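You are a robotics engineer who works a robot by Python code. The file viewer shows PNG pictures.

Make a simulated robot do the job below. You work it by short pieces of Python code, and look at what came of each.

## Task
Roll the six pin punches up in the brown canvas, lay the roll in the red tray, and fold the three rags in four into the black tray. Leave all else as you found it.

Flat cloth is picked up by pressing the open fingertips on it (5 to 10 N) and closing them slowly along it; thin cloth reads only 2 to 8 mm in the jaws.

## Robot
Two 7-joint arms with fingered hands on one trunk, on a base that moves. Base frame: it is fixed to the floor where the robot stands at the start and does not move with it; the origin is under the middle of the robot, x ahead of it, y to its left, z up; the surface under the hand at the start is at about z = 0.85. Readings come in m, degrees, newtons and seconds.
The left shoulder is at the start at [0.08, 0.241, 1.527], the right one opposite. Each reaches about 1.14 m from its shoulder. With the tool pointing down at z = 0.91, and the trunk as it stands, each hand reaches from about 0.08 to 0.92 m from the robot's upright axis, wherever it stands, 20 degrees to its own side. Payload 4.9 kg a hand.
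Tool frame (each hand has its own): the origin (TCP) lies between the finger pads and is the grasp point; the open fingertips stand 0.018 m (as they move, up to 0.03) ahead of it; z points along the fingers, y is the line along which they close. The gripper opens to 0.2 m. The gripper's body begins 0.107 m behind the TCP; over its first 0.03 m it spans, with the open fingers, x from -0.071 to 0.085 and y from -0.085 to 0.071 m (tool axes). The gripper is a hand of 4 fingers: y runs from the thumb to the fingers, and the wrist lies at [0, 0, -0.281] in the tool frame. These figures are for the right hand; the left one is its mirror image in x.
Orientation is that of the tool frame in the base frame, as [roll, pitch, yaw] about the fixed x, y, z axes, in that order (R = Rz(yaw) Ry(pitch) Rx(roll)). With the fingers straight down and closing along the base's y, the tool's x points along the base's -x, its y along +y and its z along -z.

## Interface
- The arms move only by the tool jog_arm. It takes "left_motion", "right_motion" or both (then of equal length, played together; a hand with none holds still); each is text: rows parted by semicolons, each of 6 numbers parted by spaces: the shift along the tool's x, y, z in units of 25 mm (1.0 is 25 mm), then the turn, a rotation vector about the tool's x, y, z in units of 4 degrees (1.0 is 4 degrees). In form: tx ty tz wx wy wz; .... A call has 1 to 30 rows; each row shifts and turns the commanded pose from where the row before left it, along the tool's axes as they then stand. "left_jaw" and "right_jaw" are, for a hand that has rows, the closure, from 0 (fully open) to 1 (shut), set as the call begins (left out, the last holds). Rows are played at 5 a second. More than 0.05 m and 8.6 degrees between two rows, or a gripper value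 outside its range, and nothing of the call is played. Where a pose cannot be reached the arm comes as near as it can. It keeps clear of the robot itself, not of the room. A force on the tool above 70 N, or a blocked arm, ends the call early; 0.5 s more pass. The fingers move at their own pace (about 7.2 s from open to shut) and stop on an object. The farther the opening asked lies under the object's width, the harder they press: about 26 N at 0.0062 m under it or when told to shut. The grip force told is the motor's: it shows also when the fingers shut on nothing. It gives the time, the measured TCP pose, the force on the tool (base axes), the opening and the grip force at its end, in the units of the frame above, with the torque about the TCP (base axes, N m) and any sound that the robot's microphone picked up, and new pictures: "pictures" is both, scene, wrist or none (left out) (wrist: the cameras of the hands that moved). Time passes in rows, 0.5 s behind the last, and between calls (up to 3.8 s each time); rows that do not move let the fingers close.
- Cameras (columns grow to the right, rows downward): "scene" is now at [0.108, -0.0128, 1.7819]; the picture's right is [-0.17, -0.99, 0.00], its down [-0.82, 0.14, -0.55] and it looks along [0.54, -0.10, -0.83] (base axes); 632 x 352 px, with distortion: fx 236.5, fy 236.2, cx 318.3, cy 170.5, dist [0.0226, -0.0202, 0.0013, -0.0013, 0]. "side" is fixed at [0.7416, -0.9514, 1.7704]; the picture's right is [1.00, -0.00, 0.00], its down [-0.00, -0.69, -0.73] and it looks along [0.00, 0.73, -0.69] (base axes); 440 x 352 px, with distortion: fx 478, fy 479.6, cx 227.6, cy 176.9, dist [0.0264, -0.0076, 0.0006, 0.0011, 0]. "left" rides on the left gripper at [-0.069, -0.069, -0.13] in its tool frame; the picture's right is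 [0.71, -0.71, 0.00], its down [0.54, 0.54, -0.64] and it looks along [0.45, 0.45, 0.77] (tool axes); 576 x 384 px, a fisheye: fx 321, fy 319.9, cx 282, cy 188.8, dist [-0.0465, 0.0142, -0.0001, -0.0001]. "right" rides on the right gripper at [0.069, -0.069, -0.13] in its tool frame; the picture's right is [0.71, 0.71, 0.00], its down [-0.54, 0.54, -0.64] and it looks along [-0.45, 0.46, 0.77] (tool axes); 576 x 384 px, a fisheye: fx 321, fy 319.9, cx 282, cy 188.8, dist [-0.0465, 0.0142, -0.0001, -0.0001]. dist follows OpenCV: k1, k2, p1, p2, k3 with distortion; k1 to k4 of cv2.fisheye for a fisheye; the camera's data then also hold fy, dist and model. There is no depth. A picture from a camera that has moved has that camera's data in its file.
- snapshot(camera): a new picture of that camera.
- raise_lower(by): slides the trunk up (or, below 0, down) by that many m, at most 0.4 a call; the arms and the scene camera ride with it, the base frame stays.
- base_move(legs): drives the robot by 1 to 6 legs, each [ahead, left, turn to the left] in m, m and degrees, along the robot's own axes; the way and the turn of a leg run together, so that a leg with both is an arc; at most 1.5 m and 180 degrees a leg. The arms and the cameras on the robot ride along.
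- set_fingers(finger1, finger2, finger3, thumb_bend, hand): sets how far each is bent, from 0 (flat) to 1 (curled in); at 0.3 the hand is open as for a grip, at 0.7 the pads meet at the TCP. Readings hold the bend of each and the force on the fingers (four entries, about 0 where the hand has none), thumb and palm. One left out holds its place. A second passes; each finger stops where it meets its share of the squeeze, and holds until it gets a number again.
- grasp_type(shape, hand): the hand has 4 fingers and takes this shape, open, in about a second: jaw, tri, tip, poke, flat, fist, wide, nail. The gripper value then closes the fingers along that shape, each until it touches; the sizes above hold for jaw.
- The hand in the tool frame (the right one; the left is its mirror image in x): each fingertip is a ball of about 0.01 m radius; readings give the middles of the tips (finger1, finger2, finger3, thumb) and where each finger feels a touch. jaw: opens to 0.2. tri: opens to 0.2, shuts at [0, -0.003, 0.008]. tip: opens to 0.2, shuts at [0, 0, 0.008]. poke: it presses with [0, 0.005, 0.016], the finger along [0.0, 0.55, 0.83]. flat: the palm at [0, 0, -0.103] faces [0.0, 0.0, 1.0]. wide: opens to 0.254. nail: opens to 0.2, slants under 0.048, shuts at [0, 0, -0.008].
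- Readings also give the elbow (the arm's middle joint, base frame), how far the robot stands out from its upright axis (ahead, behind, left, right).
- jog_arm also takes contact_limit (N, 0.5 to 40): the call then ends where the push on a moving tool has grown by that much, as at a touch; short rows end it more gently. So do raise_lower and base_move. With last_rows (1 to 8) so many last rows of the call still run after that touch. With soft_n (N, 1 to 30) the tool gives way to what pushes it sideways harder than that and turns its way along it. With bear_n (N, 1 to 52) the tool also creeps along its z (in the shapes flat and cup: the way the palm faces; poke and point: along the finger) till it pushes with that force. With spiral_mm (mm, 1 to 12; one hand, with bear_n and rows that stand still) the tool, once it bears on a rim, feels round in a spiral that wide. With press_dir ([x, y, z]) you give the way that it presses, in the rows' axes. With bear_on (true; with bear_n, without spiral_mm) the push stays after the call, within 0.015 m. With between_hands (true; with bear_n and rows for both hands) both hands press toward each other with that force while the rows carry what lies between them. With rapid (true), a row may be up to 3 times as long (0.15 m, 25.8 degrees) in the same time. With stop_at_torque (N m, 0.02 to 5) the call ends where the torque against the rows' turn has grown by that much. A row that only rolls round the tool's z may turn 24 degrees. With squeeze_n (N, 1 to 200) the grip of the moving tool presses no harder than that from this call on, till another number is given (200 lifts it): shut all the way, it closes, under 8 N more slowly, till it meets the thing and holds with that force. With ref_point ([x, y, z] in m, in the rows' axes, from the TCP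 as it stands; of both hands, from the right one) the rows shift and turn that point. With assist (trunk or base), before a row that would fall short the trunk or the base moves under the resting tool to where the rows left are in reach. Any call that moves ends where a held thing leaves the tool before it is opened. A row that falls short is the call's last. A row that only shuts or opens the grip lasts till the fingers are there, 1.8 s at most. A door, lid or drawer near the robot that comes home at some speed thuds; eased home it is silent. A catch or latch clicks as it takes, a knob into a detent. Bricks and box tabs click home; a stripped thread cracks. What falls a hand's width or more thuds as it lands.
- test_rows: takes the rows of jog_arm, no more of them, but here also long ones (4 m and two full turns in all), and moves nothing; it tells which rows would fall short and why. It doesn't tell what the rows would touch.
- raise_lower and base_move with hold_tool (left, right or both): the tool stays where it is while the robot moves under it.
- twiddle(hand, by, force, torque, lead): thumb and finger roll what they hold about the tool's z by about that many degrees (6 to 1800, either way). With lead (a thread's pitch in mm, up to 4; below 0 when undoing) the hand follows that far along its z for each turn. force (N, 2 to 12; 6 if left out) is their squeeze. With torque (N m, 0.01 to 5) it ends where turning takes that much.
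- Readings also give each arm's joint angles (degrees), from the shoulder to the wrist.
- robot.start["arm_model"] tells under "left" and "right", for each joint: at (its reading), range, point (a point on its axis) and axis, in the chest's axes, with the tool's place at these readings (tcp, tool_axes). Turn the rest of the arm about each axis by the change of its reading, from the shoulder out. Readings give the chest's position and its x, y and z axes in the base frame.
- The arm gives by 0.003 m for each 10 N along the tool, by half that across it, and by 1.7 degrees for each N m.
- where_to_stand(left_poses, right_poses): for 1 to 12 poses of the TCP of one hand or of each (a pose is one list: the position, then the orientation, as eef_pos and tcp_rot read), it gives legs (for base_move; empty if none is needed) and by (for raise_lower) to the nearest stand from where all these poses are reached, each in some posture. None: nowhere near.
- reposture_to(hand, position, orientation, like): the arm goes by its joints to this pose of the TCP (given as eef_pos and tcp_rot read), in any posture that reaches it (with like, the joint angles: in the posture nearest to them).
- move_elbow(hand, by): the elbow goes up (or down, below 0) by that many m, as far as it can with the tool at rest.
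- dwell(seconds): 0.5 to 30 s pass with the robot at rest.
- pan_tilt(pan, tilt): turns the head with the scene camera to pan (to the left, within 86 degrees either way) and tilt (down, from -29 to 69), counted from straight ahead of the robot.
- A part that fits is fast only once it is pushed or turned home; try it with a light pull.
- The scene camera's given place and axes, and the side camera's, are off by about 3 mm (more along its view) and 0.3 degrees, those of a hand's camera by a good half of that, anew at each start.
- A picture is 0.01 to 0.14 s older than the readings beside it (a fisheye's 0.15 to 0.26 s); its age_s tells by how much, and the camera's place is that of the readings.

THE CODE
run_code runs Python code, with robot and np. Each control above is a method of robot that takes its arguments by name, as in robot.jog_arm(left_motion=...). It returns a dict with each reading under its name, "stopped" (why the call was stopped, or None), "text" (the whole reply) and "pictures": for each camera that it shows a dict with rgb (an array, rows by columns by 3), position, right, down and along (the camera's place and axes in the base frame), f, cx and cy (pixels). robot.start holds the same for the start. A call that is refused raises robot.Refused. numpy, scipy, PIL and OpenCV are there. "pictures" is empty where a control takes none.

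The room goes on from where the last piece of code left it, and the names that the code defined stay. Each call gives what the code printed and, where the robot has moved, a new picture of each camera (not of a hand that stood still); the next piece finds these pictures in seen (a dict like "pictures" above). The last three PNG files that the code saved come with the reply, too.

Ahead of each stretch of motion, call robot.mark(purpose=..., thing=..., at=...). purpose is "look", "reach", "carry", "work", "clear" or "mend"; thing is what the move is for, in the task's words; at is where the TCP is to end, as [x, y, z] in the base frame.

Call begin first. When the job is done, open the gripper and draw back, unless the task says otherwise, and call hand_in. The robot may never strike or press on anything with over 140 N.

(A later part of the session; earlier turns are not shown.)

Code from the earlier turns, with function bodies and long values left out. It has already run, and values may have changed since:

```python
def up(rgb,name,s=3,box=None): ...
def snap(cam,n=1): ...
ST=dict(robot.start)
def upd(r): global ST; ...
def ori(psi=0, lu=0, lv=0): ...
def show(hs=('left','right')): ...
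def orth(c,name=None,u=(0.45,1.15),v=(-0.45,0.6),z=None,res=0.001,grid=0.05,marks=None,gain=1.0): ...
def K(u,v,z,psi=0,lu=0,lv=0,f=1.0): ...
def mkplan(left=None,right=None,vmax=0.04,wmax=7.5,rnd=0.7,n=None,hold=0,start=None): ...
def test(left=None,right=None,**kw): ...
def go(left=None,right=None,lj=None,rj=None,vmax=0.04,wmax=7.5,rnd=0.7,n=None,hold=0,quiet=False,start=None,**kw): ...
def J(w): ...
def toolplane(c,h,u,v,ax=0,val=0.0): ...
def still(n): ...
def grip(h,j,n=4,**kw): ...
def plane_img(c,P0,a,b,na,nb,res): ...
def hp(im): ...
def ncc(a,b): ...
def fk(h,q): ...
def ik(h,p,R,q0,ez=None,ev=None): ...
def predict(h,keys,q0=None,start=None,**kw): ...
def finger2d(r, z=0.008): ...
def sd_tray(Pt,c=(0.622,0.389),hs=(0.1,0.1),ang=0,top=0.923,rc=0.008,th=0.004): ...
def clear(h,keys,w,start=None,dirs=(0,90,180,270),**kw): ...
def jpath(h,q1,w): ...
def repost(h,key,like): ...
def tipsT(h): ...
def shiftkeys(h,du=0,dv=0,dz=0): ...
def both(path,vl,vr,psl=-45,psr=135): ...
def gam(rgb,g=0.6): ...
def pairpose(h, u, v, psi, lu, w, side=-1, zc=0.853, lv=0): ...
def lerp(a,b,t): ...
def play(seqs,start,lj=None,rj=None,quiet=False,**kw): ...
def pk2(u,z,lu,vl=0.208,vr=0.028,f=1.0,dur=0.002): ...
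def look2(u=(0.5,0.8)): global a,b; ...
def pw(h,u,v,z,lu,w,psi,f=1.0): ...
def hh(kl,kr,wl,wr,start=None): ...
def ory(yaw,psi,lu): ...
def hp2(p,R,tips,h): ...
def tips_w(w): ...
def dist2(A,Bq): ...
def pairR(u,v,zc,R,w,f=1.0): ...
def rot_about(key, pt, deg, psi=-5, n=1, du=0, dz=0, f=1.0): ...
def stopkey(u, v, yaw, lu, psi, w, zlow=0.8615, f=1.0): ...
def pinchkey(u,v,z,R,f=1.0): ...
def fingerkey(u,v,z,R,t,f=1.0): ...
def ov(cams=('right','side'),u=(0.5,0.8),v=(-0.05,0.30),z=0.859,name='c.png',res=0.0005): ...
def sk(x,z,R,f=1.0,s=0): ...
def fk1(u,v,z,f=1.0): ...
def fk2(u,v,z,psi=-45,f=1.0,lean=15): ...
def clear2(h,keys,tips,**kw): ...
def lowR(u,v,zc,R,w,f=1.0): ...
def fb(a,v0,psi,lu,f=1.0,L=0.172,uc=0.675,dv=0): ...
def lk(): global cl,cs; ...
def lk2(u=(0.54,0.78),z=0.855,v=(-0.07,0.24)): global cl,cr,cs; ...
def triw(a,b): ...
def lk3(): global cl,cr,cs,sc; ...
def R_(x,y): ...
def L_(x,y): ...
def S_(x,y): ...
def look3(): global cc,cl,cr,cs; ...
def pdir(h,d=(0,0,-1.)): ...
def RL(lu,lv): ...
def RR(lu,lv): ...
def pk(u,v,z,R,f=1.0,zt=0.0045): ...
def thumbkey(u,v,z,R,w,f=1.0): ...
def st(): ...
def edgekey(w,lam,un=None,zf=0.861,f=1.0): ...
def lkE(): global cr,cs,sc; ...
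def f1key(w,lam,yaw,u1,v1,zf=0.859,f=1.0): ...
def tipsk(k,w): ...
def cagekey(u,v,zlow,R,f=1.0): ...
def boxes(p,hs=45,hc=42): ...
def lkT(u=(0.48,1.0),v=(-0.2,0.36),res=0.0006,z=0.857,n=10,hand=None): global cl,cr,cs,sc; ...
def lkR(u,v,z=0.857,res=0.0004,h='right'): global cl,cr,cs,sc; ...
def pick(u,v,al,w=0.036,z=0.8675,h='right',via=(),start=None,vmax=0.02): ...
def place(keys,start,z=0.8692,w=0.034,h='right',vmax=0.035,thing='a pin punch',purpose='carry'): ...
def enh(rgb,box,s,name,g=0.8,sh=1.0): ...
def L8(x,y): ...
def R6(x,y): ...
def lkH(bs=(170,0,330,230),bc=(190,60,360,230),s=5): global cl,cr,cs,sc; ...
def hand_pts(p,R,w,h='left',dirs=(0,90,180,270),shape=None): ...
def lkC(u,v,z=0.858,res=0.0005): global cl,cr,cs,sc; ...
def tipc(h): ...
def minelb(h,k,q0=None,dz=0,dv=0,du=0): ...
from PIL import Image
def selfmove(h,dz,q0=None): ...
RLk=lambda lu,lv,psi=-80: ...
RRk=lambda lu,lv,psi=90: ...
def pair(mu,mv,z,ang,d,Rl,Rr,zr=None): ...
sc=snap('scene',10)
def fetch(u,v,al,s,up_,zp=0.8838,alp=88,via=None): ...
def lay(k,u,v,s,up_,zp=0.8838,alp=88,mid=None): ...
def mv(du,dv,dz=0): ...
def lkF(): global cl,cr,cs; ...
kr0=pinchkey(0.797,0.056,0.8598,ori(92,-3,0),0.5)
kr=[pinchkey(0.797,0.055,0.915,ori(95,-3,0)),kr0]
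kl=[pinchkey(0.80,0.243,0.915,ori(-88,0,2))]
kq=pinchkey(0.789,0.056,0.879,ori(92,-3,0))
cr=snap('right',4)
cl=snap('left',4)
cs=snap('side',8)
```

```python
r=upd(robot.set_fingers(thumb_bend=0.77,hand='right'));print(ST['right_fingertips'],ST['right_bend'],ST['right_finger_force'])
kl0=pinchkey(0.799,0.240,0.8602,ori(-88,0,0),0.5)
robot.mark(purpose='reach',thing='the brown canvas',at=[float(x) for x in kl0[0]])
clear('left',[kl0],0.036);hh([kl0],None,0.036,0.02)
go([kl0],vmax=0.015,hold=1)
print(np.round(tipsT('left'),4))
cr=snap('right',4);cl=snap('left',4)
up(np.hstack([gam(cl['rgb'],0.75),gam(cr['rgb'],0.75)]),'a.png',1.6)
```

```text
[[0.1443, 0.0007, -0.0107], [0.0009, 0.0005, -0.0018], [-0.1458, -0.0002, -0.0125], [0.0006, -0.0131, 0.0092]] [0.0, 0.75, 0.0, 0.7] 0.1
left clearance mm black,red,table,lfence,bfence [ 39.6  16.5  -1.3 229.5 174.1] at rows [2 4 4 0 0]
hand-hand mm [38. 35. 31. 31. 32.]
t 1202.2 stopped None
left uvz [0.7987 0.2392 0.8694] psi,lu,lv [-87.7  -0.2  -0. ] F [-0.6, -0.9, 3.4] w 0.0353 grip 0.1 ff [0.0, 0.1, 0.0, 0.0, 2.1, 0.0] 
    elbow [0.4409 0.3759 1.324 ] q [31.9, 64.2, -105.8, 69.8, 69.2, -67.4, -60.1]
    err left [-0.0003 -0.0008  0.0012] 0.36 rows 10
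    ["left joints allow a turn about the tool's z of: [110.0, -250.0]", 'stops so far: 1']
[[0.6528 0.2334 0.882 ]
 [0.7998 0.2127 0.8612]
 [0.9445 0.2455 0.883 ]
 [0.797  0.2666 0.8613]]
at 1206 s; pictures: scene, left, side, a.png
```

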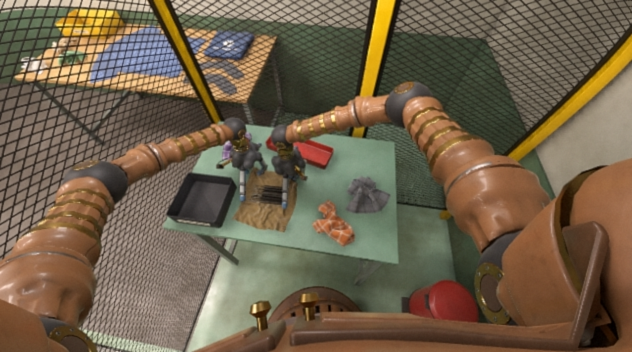

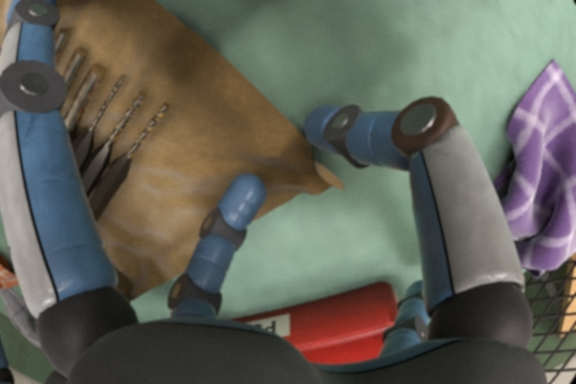

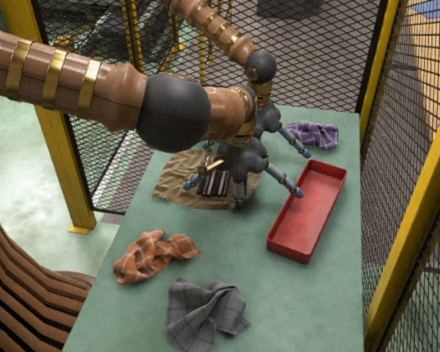

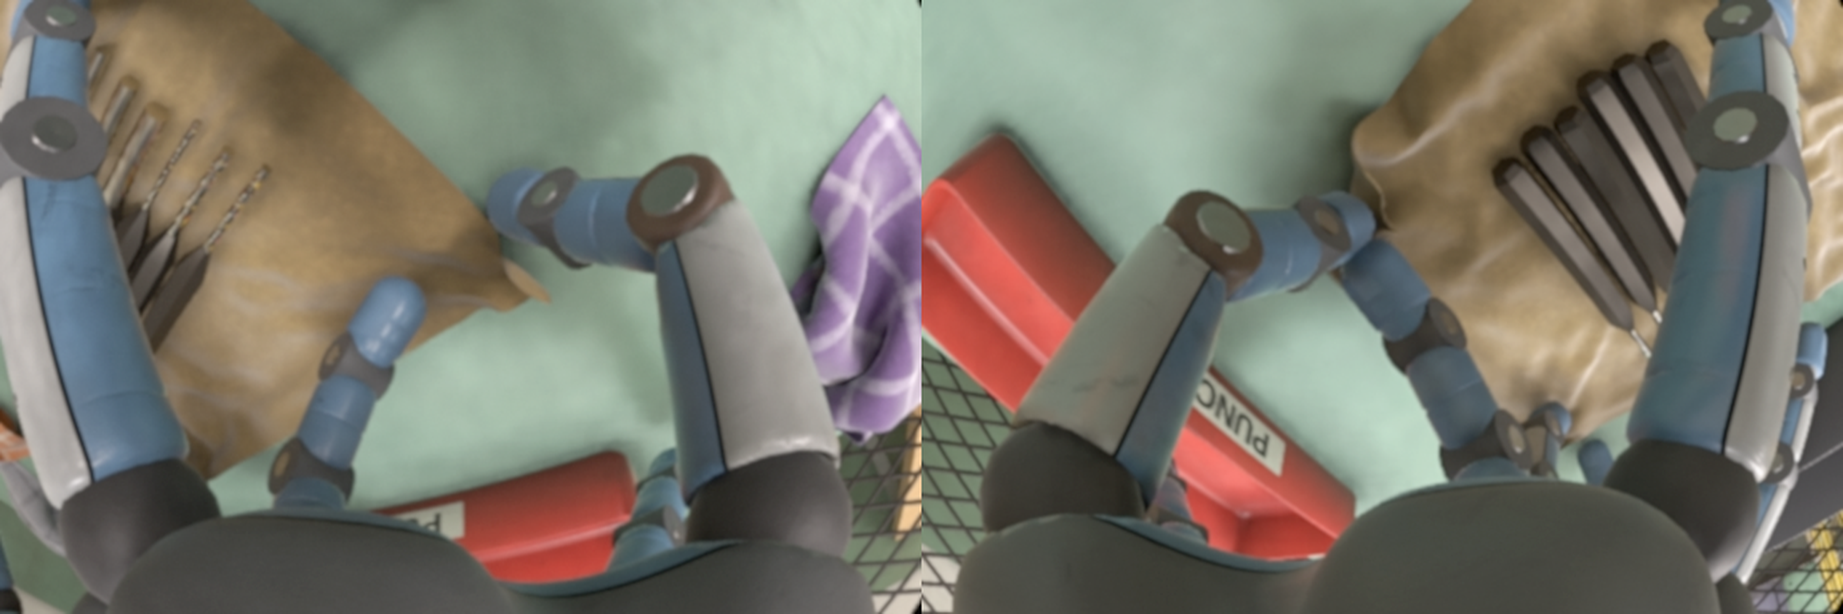

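```python
kl1=pinchkey(0.796,0.232,0.8602,ori(-92,0,0))
go([kl1],start={'left':kl0[:2]},lj=1.0,vmax=0.002,wmax=1,n=7,hold=2,bear_n=6,press_dir=pdir('left'))
print(ST['left_fingertips'])
kl2=pinchkey(0.785,0.229,0.882,ori(-90,0,-3))
go([kl2],vmax=0.006,hold=2)
print(ST['left_fingertips'])
cr=snap('right',4);cl=snap('left',4)
up(np.hstack([gam(cl['rgb'],0.75),gam(cr['rgb'],0.75)]),'a.png',1.6)
```

```text
t 1210.6 stopped None
left uvz [0.7967 0.2321 0.8714] psi,lu,lv [-91.7   0.1   0.2] F [0.0, -0.2, 5.6] w 0.0 grip 25.9 ff [0.1, 0.0, 0.0, 0.1, 2.3, 0.0] 
    elbow [0.4419 0.3761 1.325 ] q [31.8, 64.4, -105.9, 70.6, 69.4, -67.7, -63.2]
    err left [0.0007 0.0001 0.0032] 0.37 rows 9
    ["left joints allow a turn about the tool's z of: [110.0, -260.0]", 'stops so far: 1']
[[-0.131, 0.0007, -0.0018], [-0.0006, 0.0105, 0.0104], [0.1322, 0.0006, -0.0018], [-0.0006, -0.0074, 0.0103]]
t 1212.3 stopped None
left uvz [0.7835 0.2281 0.8876] psi,lu,lv [-90.    0.2  -2.9] F [0.5, -1.4, -0.4] w 0.0 grip 25.7 ff [0.0, 0.0, 0.0, 0.1, 0.1, 0.0] 
    elbow [0.4381 0.3856 1.334 ] q [33.0, 65.7, -107.2, 76.4, 66.1, -70.6, -56.0]
    err left [-0.0015 -0.0005 -0.0024] 0.22 rows 8
    ["left joints allow a turn about the tool's z of: [120.0, -250.0]", 'stops so far: 1']
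[[-0.1161, -0.0005, 0.0057], [-0.0006, 0.0105, 0.0104], [0.116, -0.0002, 0.0057], [-0.0006, -0.0074, 0.0103]]
at 1212 s; pictures: scene, left, side, a.png
```

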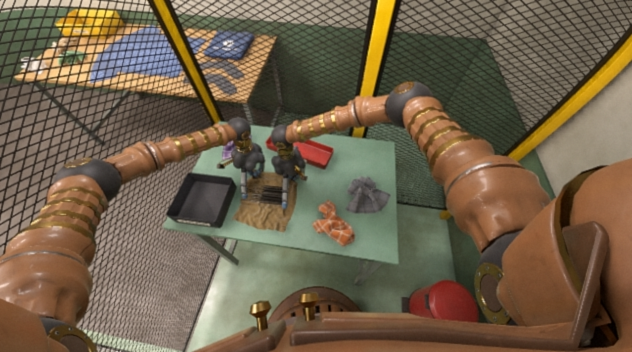

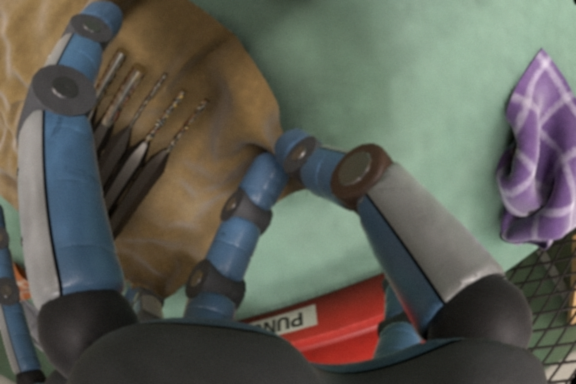

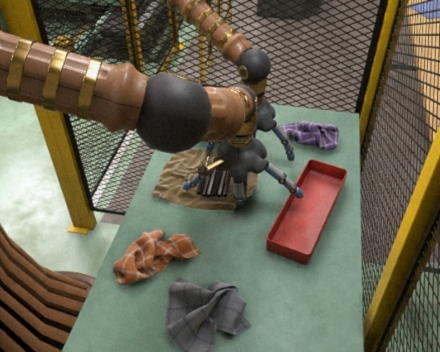

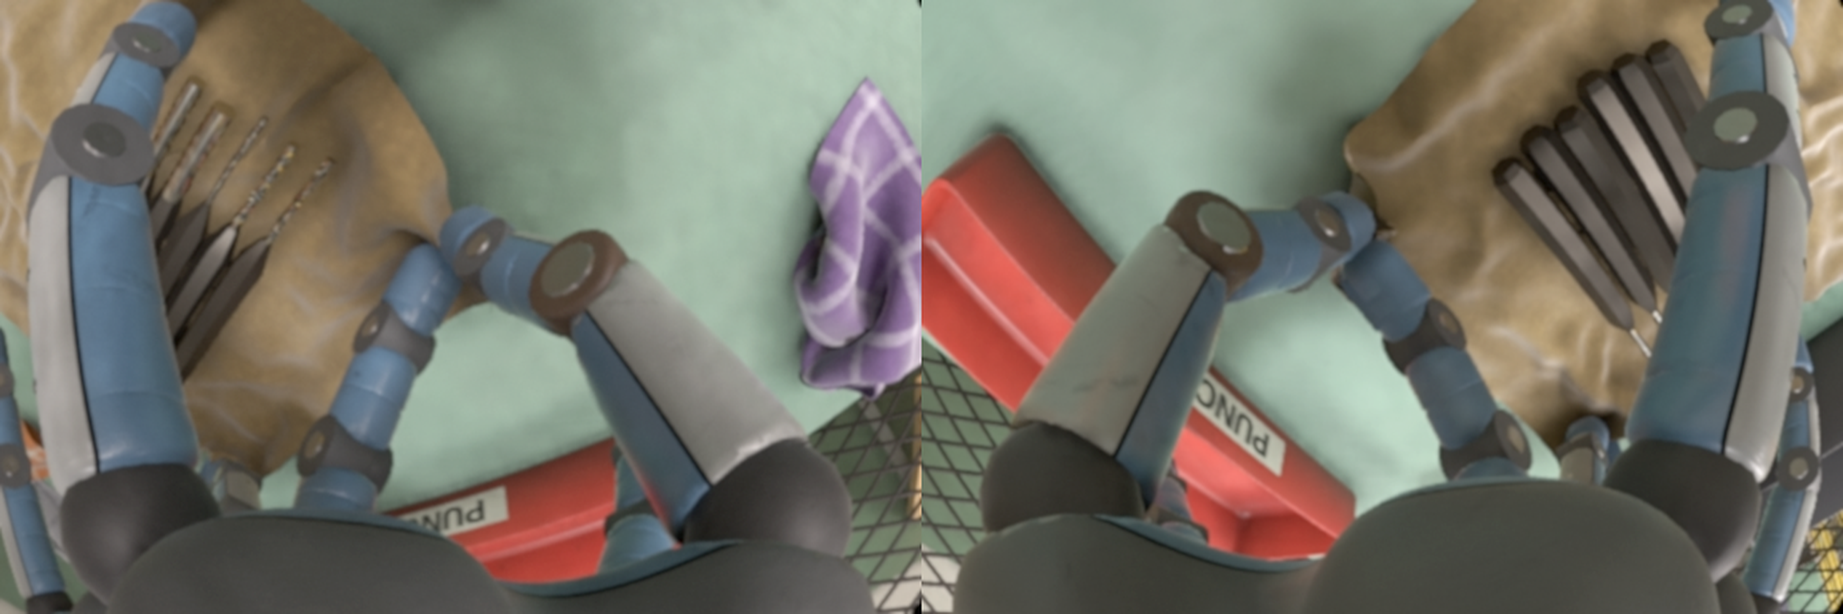

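```python
print(tipc('right'),tipc('left'))
arc=[(0.772,0.895,0.775,0.893),(0.745,0.903,0.747,0.900),(0.718,0.897,0.722,0.895),(0.697,0.882,0.704,0.881)]
kl=[];kr=[]
for i,(ul,zl,ur,zr) in enumerate(arc):
    f=(i+1)/len(arc)
    kl.append(pinchkey(ul,0.229,zl,ori(-90,0,-3-11*f)))
    kr.append(pinchkey(ur,0.056,zr-0.004,ori(91,-3+3*f,-18*f)))
hh(kl,kr,0,0.02);clear('left',kl,0.0);clear('left',kl,0.024);clear('right',kr,0.02)
robot.mark(purpose='work',thing='the brown canvas',at=[float(x) for x in kl[-1][0]])
go(kl,kr,vmax=0.008,wmax=3,hold=2)
lkT(u=(0.52,0.86),v=(-0.04,0.30),res=0.0004,z=0.865)
```

```text
[0.789  0.0501 0.8832] [0.7829 0.2271 0.8772]
hand-hand mm [19. 24. 27. 28. 28.]
left clearance mm black,red,table,lfence,bfence [ 14.2  21.6  18.1 256.5 197.8] at rows [4 0 4 0 0]
left clearance mm black,red,table,lfence,bfence [  5.6  21.6  15.2 256.5 197.8] at rows [4 0 4 0 0]
right clearance mm black,red,table,lfence,bfence [170.1  61.6   9.3 434.6 274.6] at rows [0 0 4 0 0]
t 1215.8 stopped None
left uvz [0.6973 0.2269 0.8891] psi,lu,lv [-90.1  -0.2 -13.9] F [0.1, -0.9, -1.1] w 0.0 grip 25.9 ff [0.1, 0.0, 0.0, 0.1, 0.1, 0.1] 
    elbow [0.4141 0.4117 1.341 ] q [37.6, 67.4, -116.2, 93.3, 54.0, -77.7, -38.8]
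right uvz [0.7039 0.053  0.8846] psi,lu,lv [ 91.1   0.2 -18.1] F [2.5, -0.7, -1.1] w 0.1313 grip 0.1 ff [0.0, 0.0, 0.1, 0.0, 0.1, 0.0] 
    elbow [ 0.7152 -0.4006  1.353 ] q [28.4, 69.6, -121.2, 96.6, 59.6, -45.8, 9.2]
    err left [ 0.0003 -0.0001 -0.0007] 0.25 rows 17
    err right [-0.0001 -0.0005 -0.    ] 0.21 rows 17
    ["left joints allow a turn about the tool's z of: [140.0, -260.0]", "right joints allow a turn about the tool's z of: [210.0, -210.0]", 'stops so far: 1']
at 1216 s; pictures: scene, right, left, side, c.png, a.png
```

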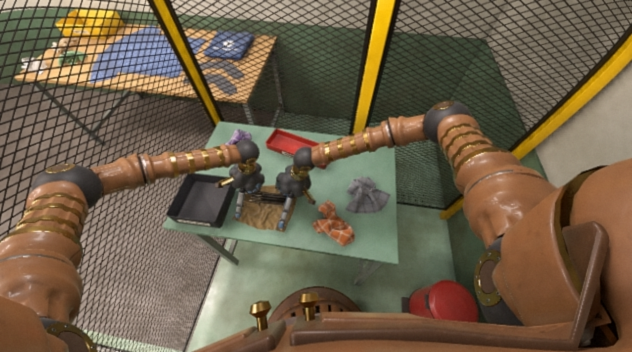

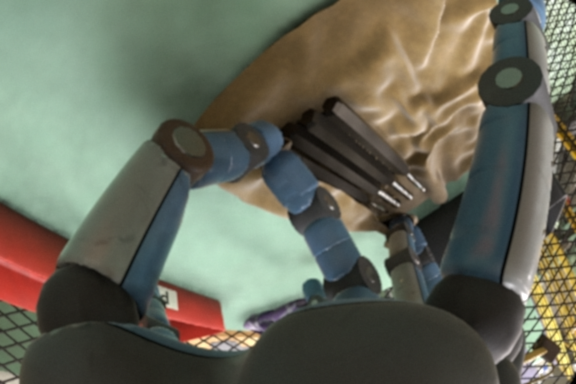

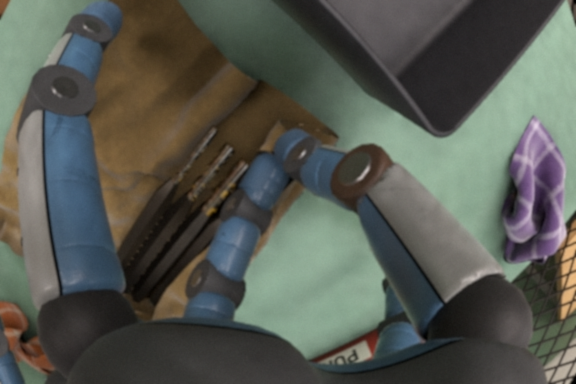

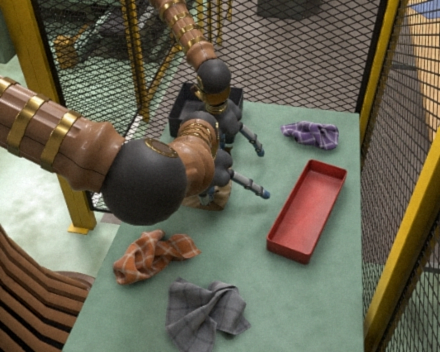

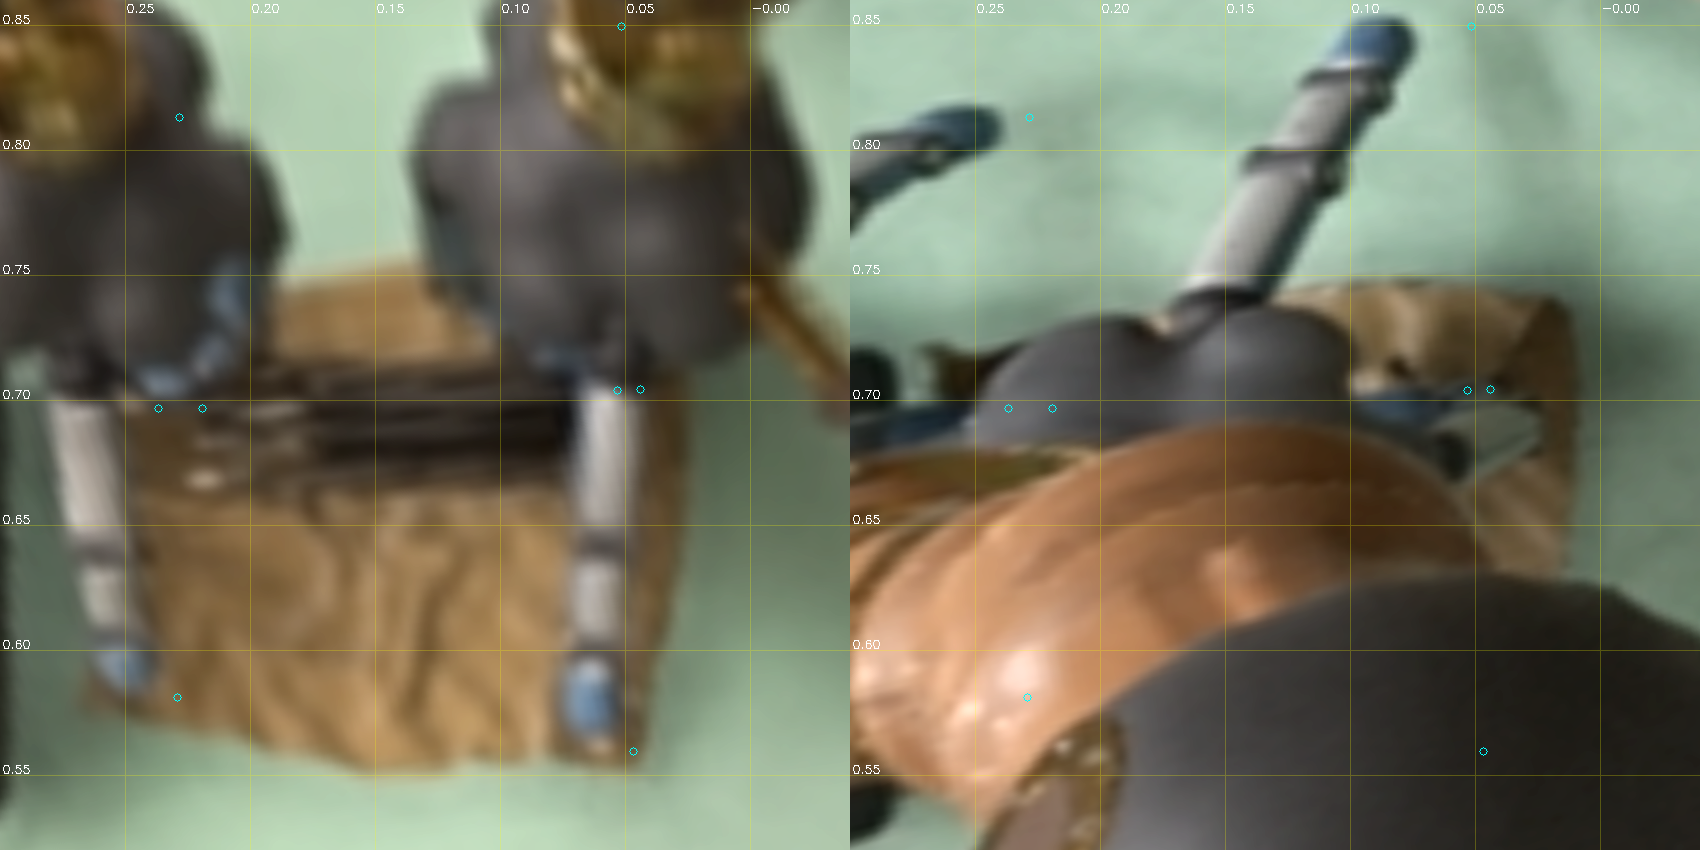

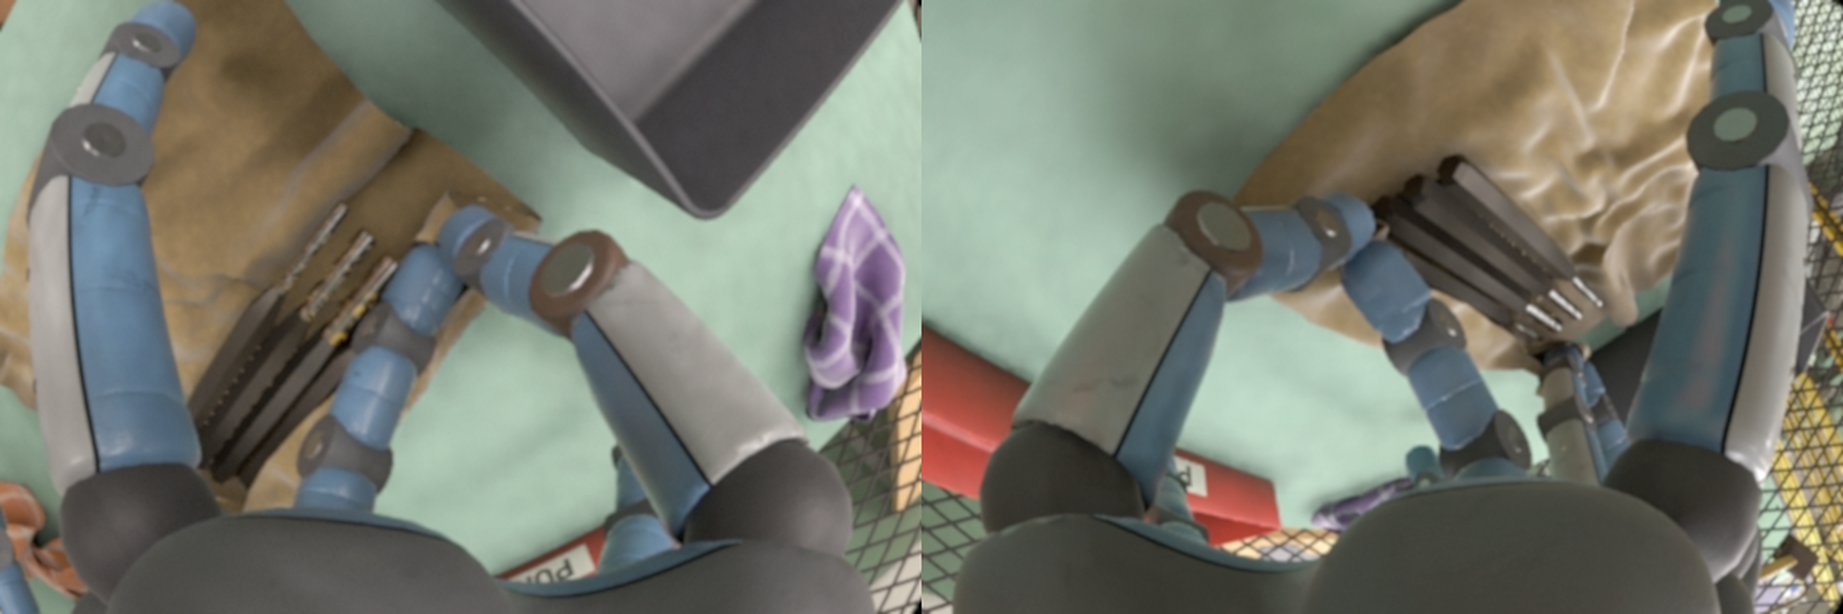

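```python
import inspect
st()
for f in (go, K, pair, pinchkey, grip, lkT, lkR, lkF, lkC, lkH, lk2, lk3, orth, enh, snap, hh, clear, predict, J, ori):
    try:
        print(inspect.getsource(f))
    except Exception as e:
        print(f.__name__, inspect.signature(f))
```

```text
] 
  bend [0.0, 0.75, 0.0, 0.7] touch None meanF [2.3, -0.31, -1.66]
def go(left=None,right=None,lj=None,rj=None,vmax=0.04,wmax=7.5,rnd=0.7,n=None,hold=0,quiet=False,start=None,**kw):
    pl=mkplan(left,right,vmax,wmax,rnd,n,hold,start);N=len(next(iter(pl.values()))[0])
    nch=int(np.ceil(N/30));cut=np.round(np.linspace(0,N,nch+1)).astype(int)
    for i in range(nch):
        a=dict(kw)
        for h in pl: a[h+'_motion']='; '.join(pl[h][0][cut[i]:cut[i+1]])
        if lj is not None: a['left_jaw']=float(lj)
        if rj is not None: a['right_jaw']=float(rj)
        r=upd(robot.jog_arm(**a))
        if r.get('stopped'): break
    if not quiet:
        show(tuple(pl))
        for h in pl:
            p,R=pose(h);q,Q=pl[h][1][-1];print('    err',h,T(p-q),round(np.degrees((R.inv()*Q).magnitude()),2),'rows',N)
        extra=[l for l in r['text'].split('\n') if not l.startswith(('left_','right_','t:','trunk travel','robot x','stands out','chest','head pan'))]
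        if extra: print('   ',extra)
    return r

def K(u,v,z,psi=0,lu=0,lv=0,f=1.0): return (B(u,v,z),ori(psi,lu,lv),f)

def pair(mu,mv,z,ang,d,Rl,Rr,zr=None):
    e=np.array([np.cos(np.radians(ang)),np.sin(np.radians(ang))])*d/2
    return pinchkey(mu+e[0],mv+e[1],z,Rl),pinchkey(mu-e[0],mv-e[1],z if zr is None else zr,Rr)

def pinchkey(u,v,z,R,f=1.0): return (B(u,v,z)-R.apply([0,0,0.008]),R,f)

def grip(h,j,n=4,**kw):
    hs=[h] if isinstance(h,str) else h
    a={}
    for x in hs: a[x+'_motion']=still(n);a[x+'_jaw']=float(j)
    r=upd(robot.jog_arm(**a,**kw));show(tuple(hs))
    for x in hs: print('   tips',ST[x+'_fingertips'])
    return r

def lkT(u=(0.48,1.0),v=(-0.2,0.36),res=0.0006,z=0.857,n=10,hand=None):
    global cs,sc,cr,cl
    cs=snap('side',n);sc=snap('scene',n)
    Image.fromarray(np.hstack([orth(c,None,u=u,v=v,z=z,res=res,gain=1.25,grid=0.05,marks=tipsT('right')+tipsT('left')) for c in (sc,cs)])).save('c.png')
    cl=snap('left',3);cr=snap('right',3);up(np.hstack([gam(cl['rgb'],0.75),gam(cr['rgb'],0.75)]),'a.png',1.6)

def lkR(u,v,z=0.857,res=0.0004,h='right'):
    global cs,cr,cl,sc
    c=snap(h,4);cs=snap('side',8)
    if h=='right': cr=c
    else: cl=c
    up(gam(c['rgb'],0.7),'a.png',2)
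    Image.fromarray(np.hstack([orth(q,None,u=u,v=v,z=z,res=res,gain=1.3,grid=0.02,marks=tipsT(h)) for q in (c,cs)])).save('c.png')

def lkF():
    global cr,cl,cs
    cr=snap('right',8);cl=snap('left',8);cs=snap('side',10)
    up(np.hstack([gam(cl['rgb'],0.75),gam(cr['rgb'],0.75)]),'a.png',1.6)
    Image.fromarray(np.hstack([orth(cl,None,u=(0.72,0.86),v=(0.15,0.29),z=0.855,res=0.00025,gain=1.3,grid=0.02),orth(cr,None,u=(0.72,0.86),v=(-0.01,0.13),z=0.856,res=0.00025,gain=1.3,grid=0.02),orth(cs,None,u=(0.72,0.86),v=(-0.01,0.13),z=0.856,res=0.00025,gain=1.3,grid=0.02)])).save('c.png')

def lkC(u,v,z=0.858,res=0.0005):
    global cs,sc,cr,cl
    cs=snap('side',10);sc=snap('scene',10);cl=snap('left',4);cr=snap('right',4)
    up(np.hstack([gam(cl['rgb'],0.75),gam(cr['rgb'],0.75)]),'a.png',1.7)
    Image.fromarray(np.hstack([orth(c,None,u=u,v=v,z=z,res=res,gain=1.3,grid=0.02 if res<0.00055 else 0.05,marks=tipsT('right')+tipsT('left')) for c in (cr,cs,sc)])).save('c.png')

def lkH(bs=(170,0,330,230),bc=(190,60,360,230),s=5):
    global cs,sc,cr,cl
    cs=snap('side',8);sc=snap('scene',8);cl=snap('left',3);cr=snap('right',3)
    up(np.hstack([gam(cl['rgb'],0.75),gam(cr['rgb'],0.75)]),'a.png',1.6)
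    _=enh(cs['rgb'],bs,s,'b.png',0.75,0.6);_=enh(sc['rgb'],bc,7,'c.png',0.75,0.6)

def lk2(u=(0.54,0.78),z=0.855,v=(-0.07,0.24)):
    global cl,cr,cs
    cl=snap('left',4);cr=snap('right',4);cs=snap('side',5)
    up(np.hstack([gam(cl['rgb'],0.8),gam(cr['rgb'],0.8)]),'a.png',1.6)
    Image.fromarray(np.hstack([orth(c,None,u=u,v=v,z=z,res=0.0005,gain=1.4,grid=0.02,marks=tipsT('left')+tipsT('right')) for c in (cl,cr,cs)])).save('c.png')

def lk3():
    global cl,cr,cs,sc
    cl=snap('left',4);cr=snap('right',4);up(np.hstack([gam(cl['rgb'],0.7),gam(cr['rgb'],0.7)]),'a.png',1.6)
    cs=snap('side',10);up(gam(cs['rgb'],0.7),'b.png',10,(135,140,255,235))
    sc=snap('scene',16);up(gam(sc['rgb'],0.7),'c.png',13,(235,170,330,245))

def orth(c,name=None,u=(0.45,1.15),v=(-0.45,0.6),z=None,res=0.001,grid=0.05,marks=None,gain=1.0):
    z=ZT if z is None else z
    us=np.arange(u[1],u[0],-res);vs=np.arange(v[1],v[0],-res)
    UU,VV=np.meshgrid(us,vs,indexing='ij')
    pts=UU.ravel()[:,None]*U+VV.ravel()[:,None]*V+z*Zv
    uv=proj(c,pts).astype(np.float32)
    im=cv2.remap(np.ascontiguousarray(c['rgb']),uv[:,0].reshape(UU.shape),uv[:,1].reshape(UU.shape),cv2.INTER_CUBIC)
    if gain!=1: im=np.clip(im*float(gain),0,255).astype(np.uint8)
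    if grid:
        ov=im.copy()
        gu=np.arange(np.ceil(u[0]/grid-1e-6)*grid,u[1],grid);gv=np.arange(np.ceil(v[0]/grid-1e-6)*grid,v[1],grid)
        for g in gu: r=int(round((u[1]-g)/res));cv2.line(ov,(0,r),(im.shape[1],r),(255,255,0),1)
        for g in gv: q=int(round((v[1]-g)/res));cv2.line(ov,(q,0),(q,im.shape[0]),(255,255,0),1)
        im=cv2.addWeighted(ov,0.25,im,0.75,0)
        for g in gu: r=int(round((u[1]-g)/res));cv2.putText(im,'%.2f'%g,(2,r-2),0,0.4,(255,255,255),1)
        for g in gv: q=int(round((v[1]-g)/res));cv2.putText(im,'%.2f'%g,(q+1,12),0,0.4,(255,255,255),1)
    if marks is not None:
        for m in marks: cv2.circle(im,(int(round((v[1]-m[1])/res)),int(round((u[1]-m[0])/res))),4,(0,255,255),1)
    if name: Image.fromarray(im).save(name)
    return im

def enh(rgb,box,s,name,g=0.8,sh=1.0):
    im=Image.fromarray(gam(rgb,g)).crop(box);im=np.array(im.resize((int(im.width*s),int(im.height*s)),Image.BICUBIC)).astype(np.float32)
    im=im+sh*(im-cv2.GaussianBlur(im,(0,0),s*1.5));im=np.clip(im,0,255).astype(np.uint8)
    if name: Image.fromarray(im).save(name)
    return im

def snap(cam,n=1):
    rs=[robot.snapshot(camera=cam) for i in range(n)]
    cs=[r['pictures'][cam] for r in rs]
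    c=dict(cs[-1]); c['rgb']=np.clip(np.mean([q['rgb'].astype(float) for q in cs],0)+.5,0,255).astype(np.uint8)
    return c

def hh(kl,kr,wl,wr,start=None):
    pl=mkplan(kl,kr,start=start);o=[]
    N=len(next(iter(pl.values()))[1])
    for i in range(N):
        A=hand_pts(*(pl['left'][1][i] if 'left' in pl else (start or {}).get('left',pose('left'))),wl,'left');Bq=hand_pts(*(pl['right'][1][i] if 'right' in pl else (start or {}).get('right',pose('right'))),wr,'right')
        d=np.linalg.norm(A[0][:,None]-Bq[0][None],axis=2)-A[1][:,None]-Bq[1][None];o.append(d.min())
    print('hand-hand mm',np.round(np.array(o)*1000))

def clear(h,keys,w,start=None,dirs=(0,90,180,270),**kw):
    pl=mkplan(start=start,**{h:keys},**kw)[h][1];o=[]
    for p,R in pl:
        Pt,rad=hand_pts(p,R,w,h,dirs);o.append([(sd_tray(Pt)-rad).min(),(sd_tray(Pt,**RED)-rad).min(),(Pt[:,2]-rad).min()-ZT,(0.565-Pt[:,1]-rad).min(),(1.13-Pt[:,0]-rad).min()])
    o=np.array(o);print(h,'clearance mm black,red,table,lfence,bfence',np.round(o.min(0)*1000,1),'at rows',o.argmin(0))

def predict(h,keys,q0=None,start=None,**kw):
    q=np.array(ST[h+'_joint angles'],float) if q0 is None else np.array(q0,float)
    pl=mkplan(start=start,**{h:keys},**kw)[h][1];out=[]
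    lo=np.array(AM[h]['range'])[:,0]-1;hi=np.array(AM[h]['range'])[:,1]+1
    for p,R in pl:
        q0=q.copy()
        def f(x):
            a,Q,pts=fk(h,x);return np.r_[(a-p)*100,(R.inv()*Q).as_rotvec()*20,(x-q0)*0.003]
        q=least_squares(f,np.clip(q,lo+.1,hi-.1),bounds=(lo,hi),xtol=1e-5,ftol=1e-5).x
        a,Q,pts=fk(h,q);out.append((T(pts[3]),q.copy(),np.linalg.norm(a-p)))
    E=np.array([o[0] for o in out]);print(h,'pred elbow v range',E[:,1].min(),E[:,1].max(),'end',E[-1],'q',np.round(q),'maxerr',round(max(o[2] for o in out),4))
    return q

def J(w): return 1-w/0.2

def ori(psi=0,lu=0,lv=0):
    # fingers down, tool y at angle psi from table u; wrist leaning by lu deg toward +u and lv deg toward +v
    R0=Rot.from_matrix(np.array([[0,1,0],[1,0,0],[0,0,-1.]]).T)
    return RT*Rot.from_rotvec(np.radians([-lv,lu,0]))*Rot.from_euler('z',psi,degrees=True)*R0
at 1216 s; pictures: none, as the robot has not moved
```

```python
st()
lkH()
```

```text
  tipsT [[0.5596, 0.0469, 0.8951], [0.7041, 0.0533, 0.8861], [0.8497, 0.0517, 0.8969], [0.7043, 0.0441, 0.872]] 
  bend [0.0, 0.75, 0.0, 0.7] touch None meanF [2.3, -0.31, -1.66]
at 1216 s; pictures: a.png, b.png, c.png
```

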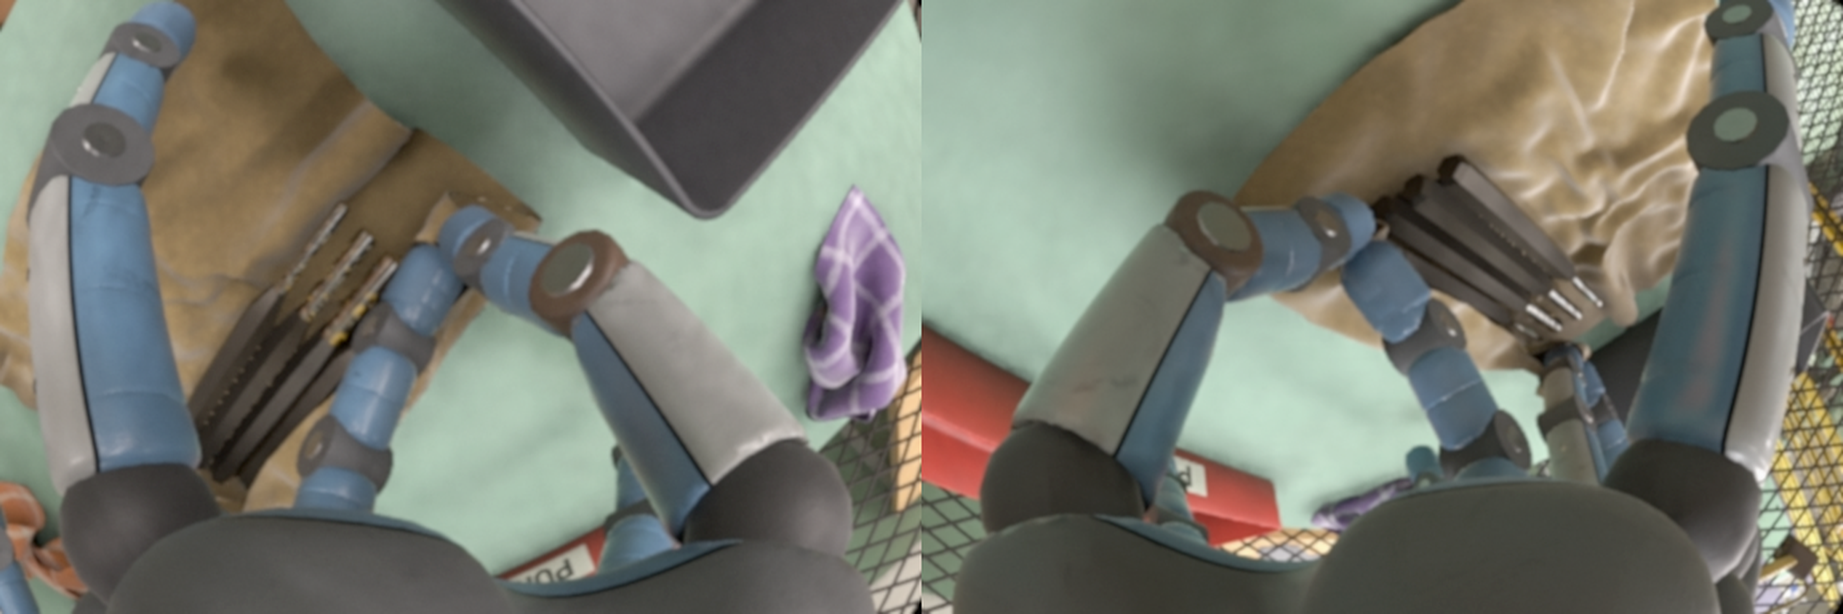

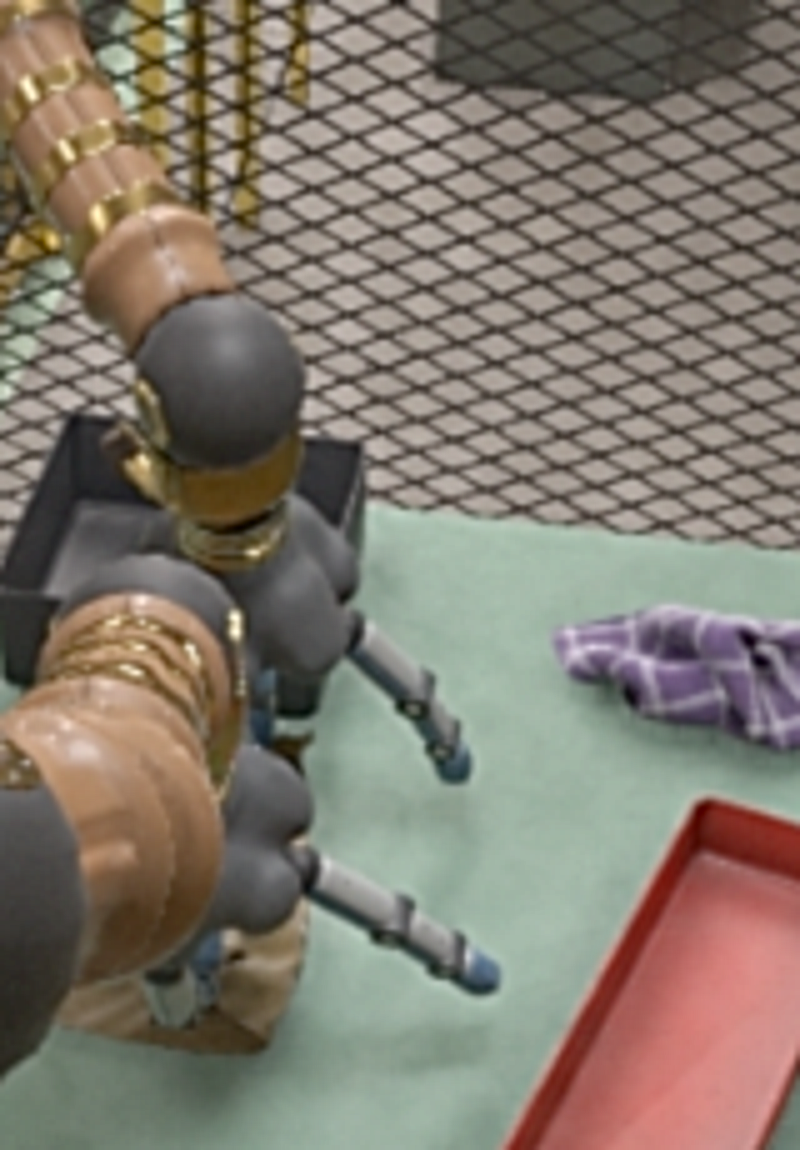

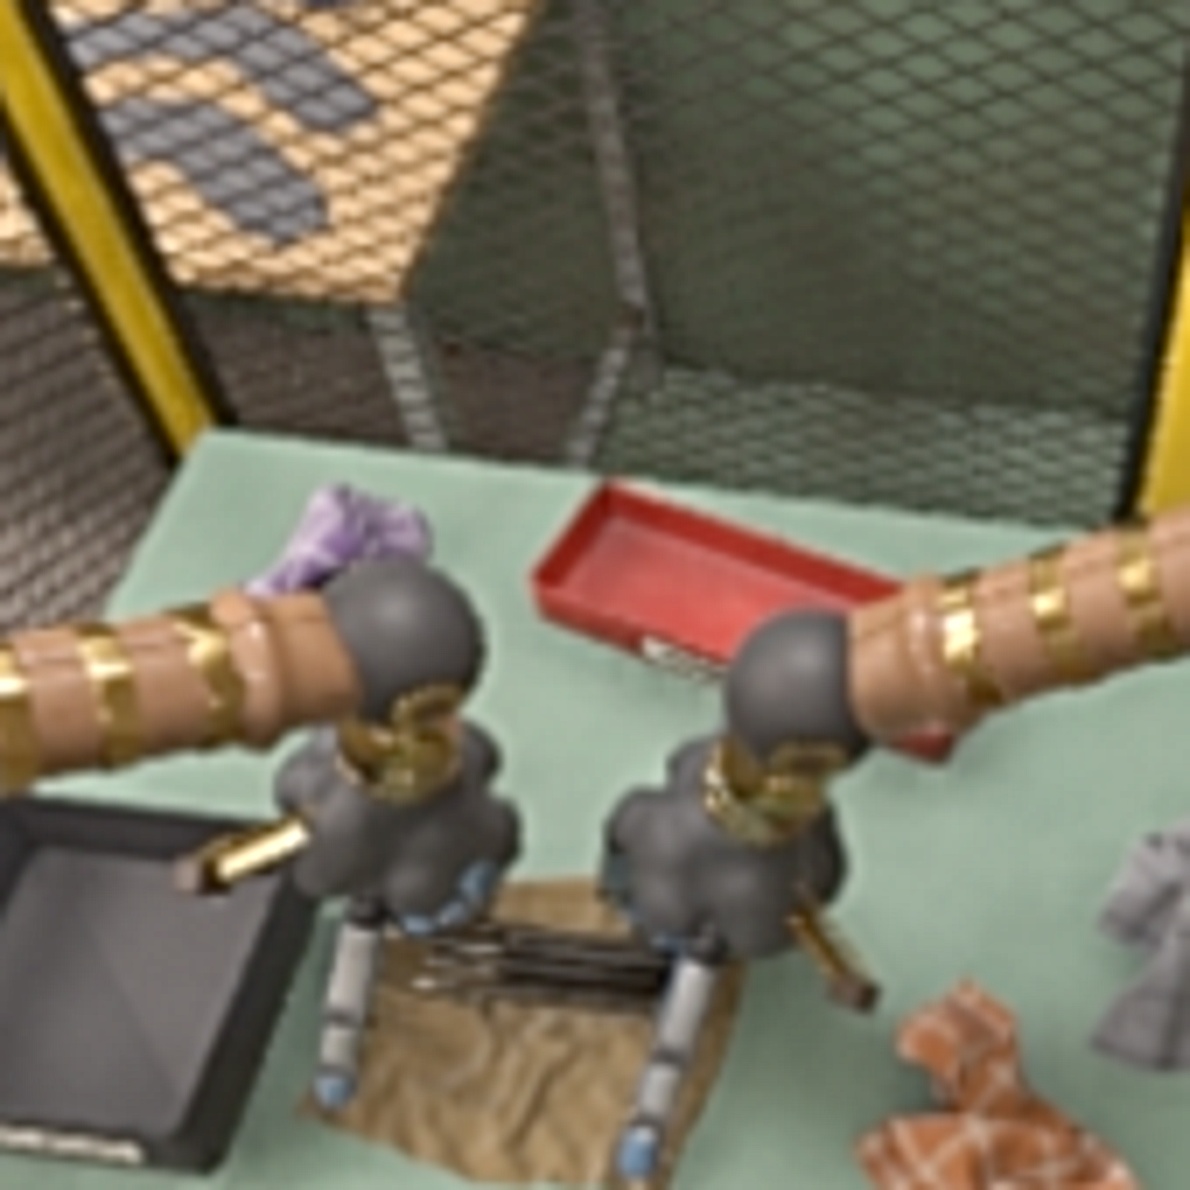

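```python
cl=snap('left',10);cr=snap('right',10)
_=enh(cl['rgb'],(60,60,380,340),4,'a.png',0.65,0.8)
_=enh(cr['rgb'],(150,50,470,290),4,'b.png',0.65,0.8)
Image.fromarray(np.hstack([orth(c,None,u=(0.52,0.82),v=(-0.02,0.30),z=0.862,res=0.0005,gain=1.4,grid=0.02,marks=tipsT('left')+tipsT('right')) for c in (cl,cr,sc)])).save('c.png')
print(tipsT('left'),tipsT('right'))
```

```text
[array([0.5812, 0.229 , 0.8833]), array([0.6967, 0.2192, 0.8765]), array([0.8133, 0.2283, 0.884 ]), array([0.6967, 0.2366, 0.8809])] [array([0.5596, 0.0469, 0.8951]), array([0.7041, 0.0533, 0.8861]), array([0.8497, 0.0517, 0.8969]), array([0.7043, 0.0441, 0.872 ])]
at 1216 s; pictures: a.png, b.png, c.png
```

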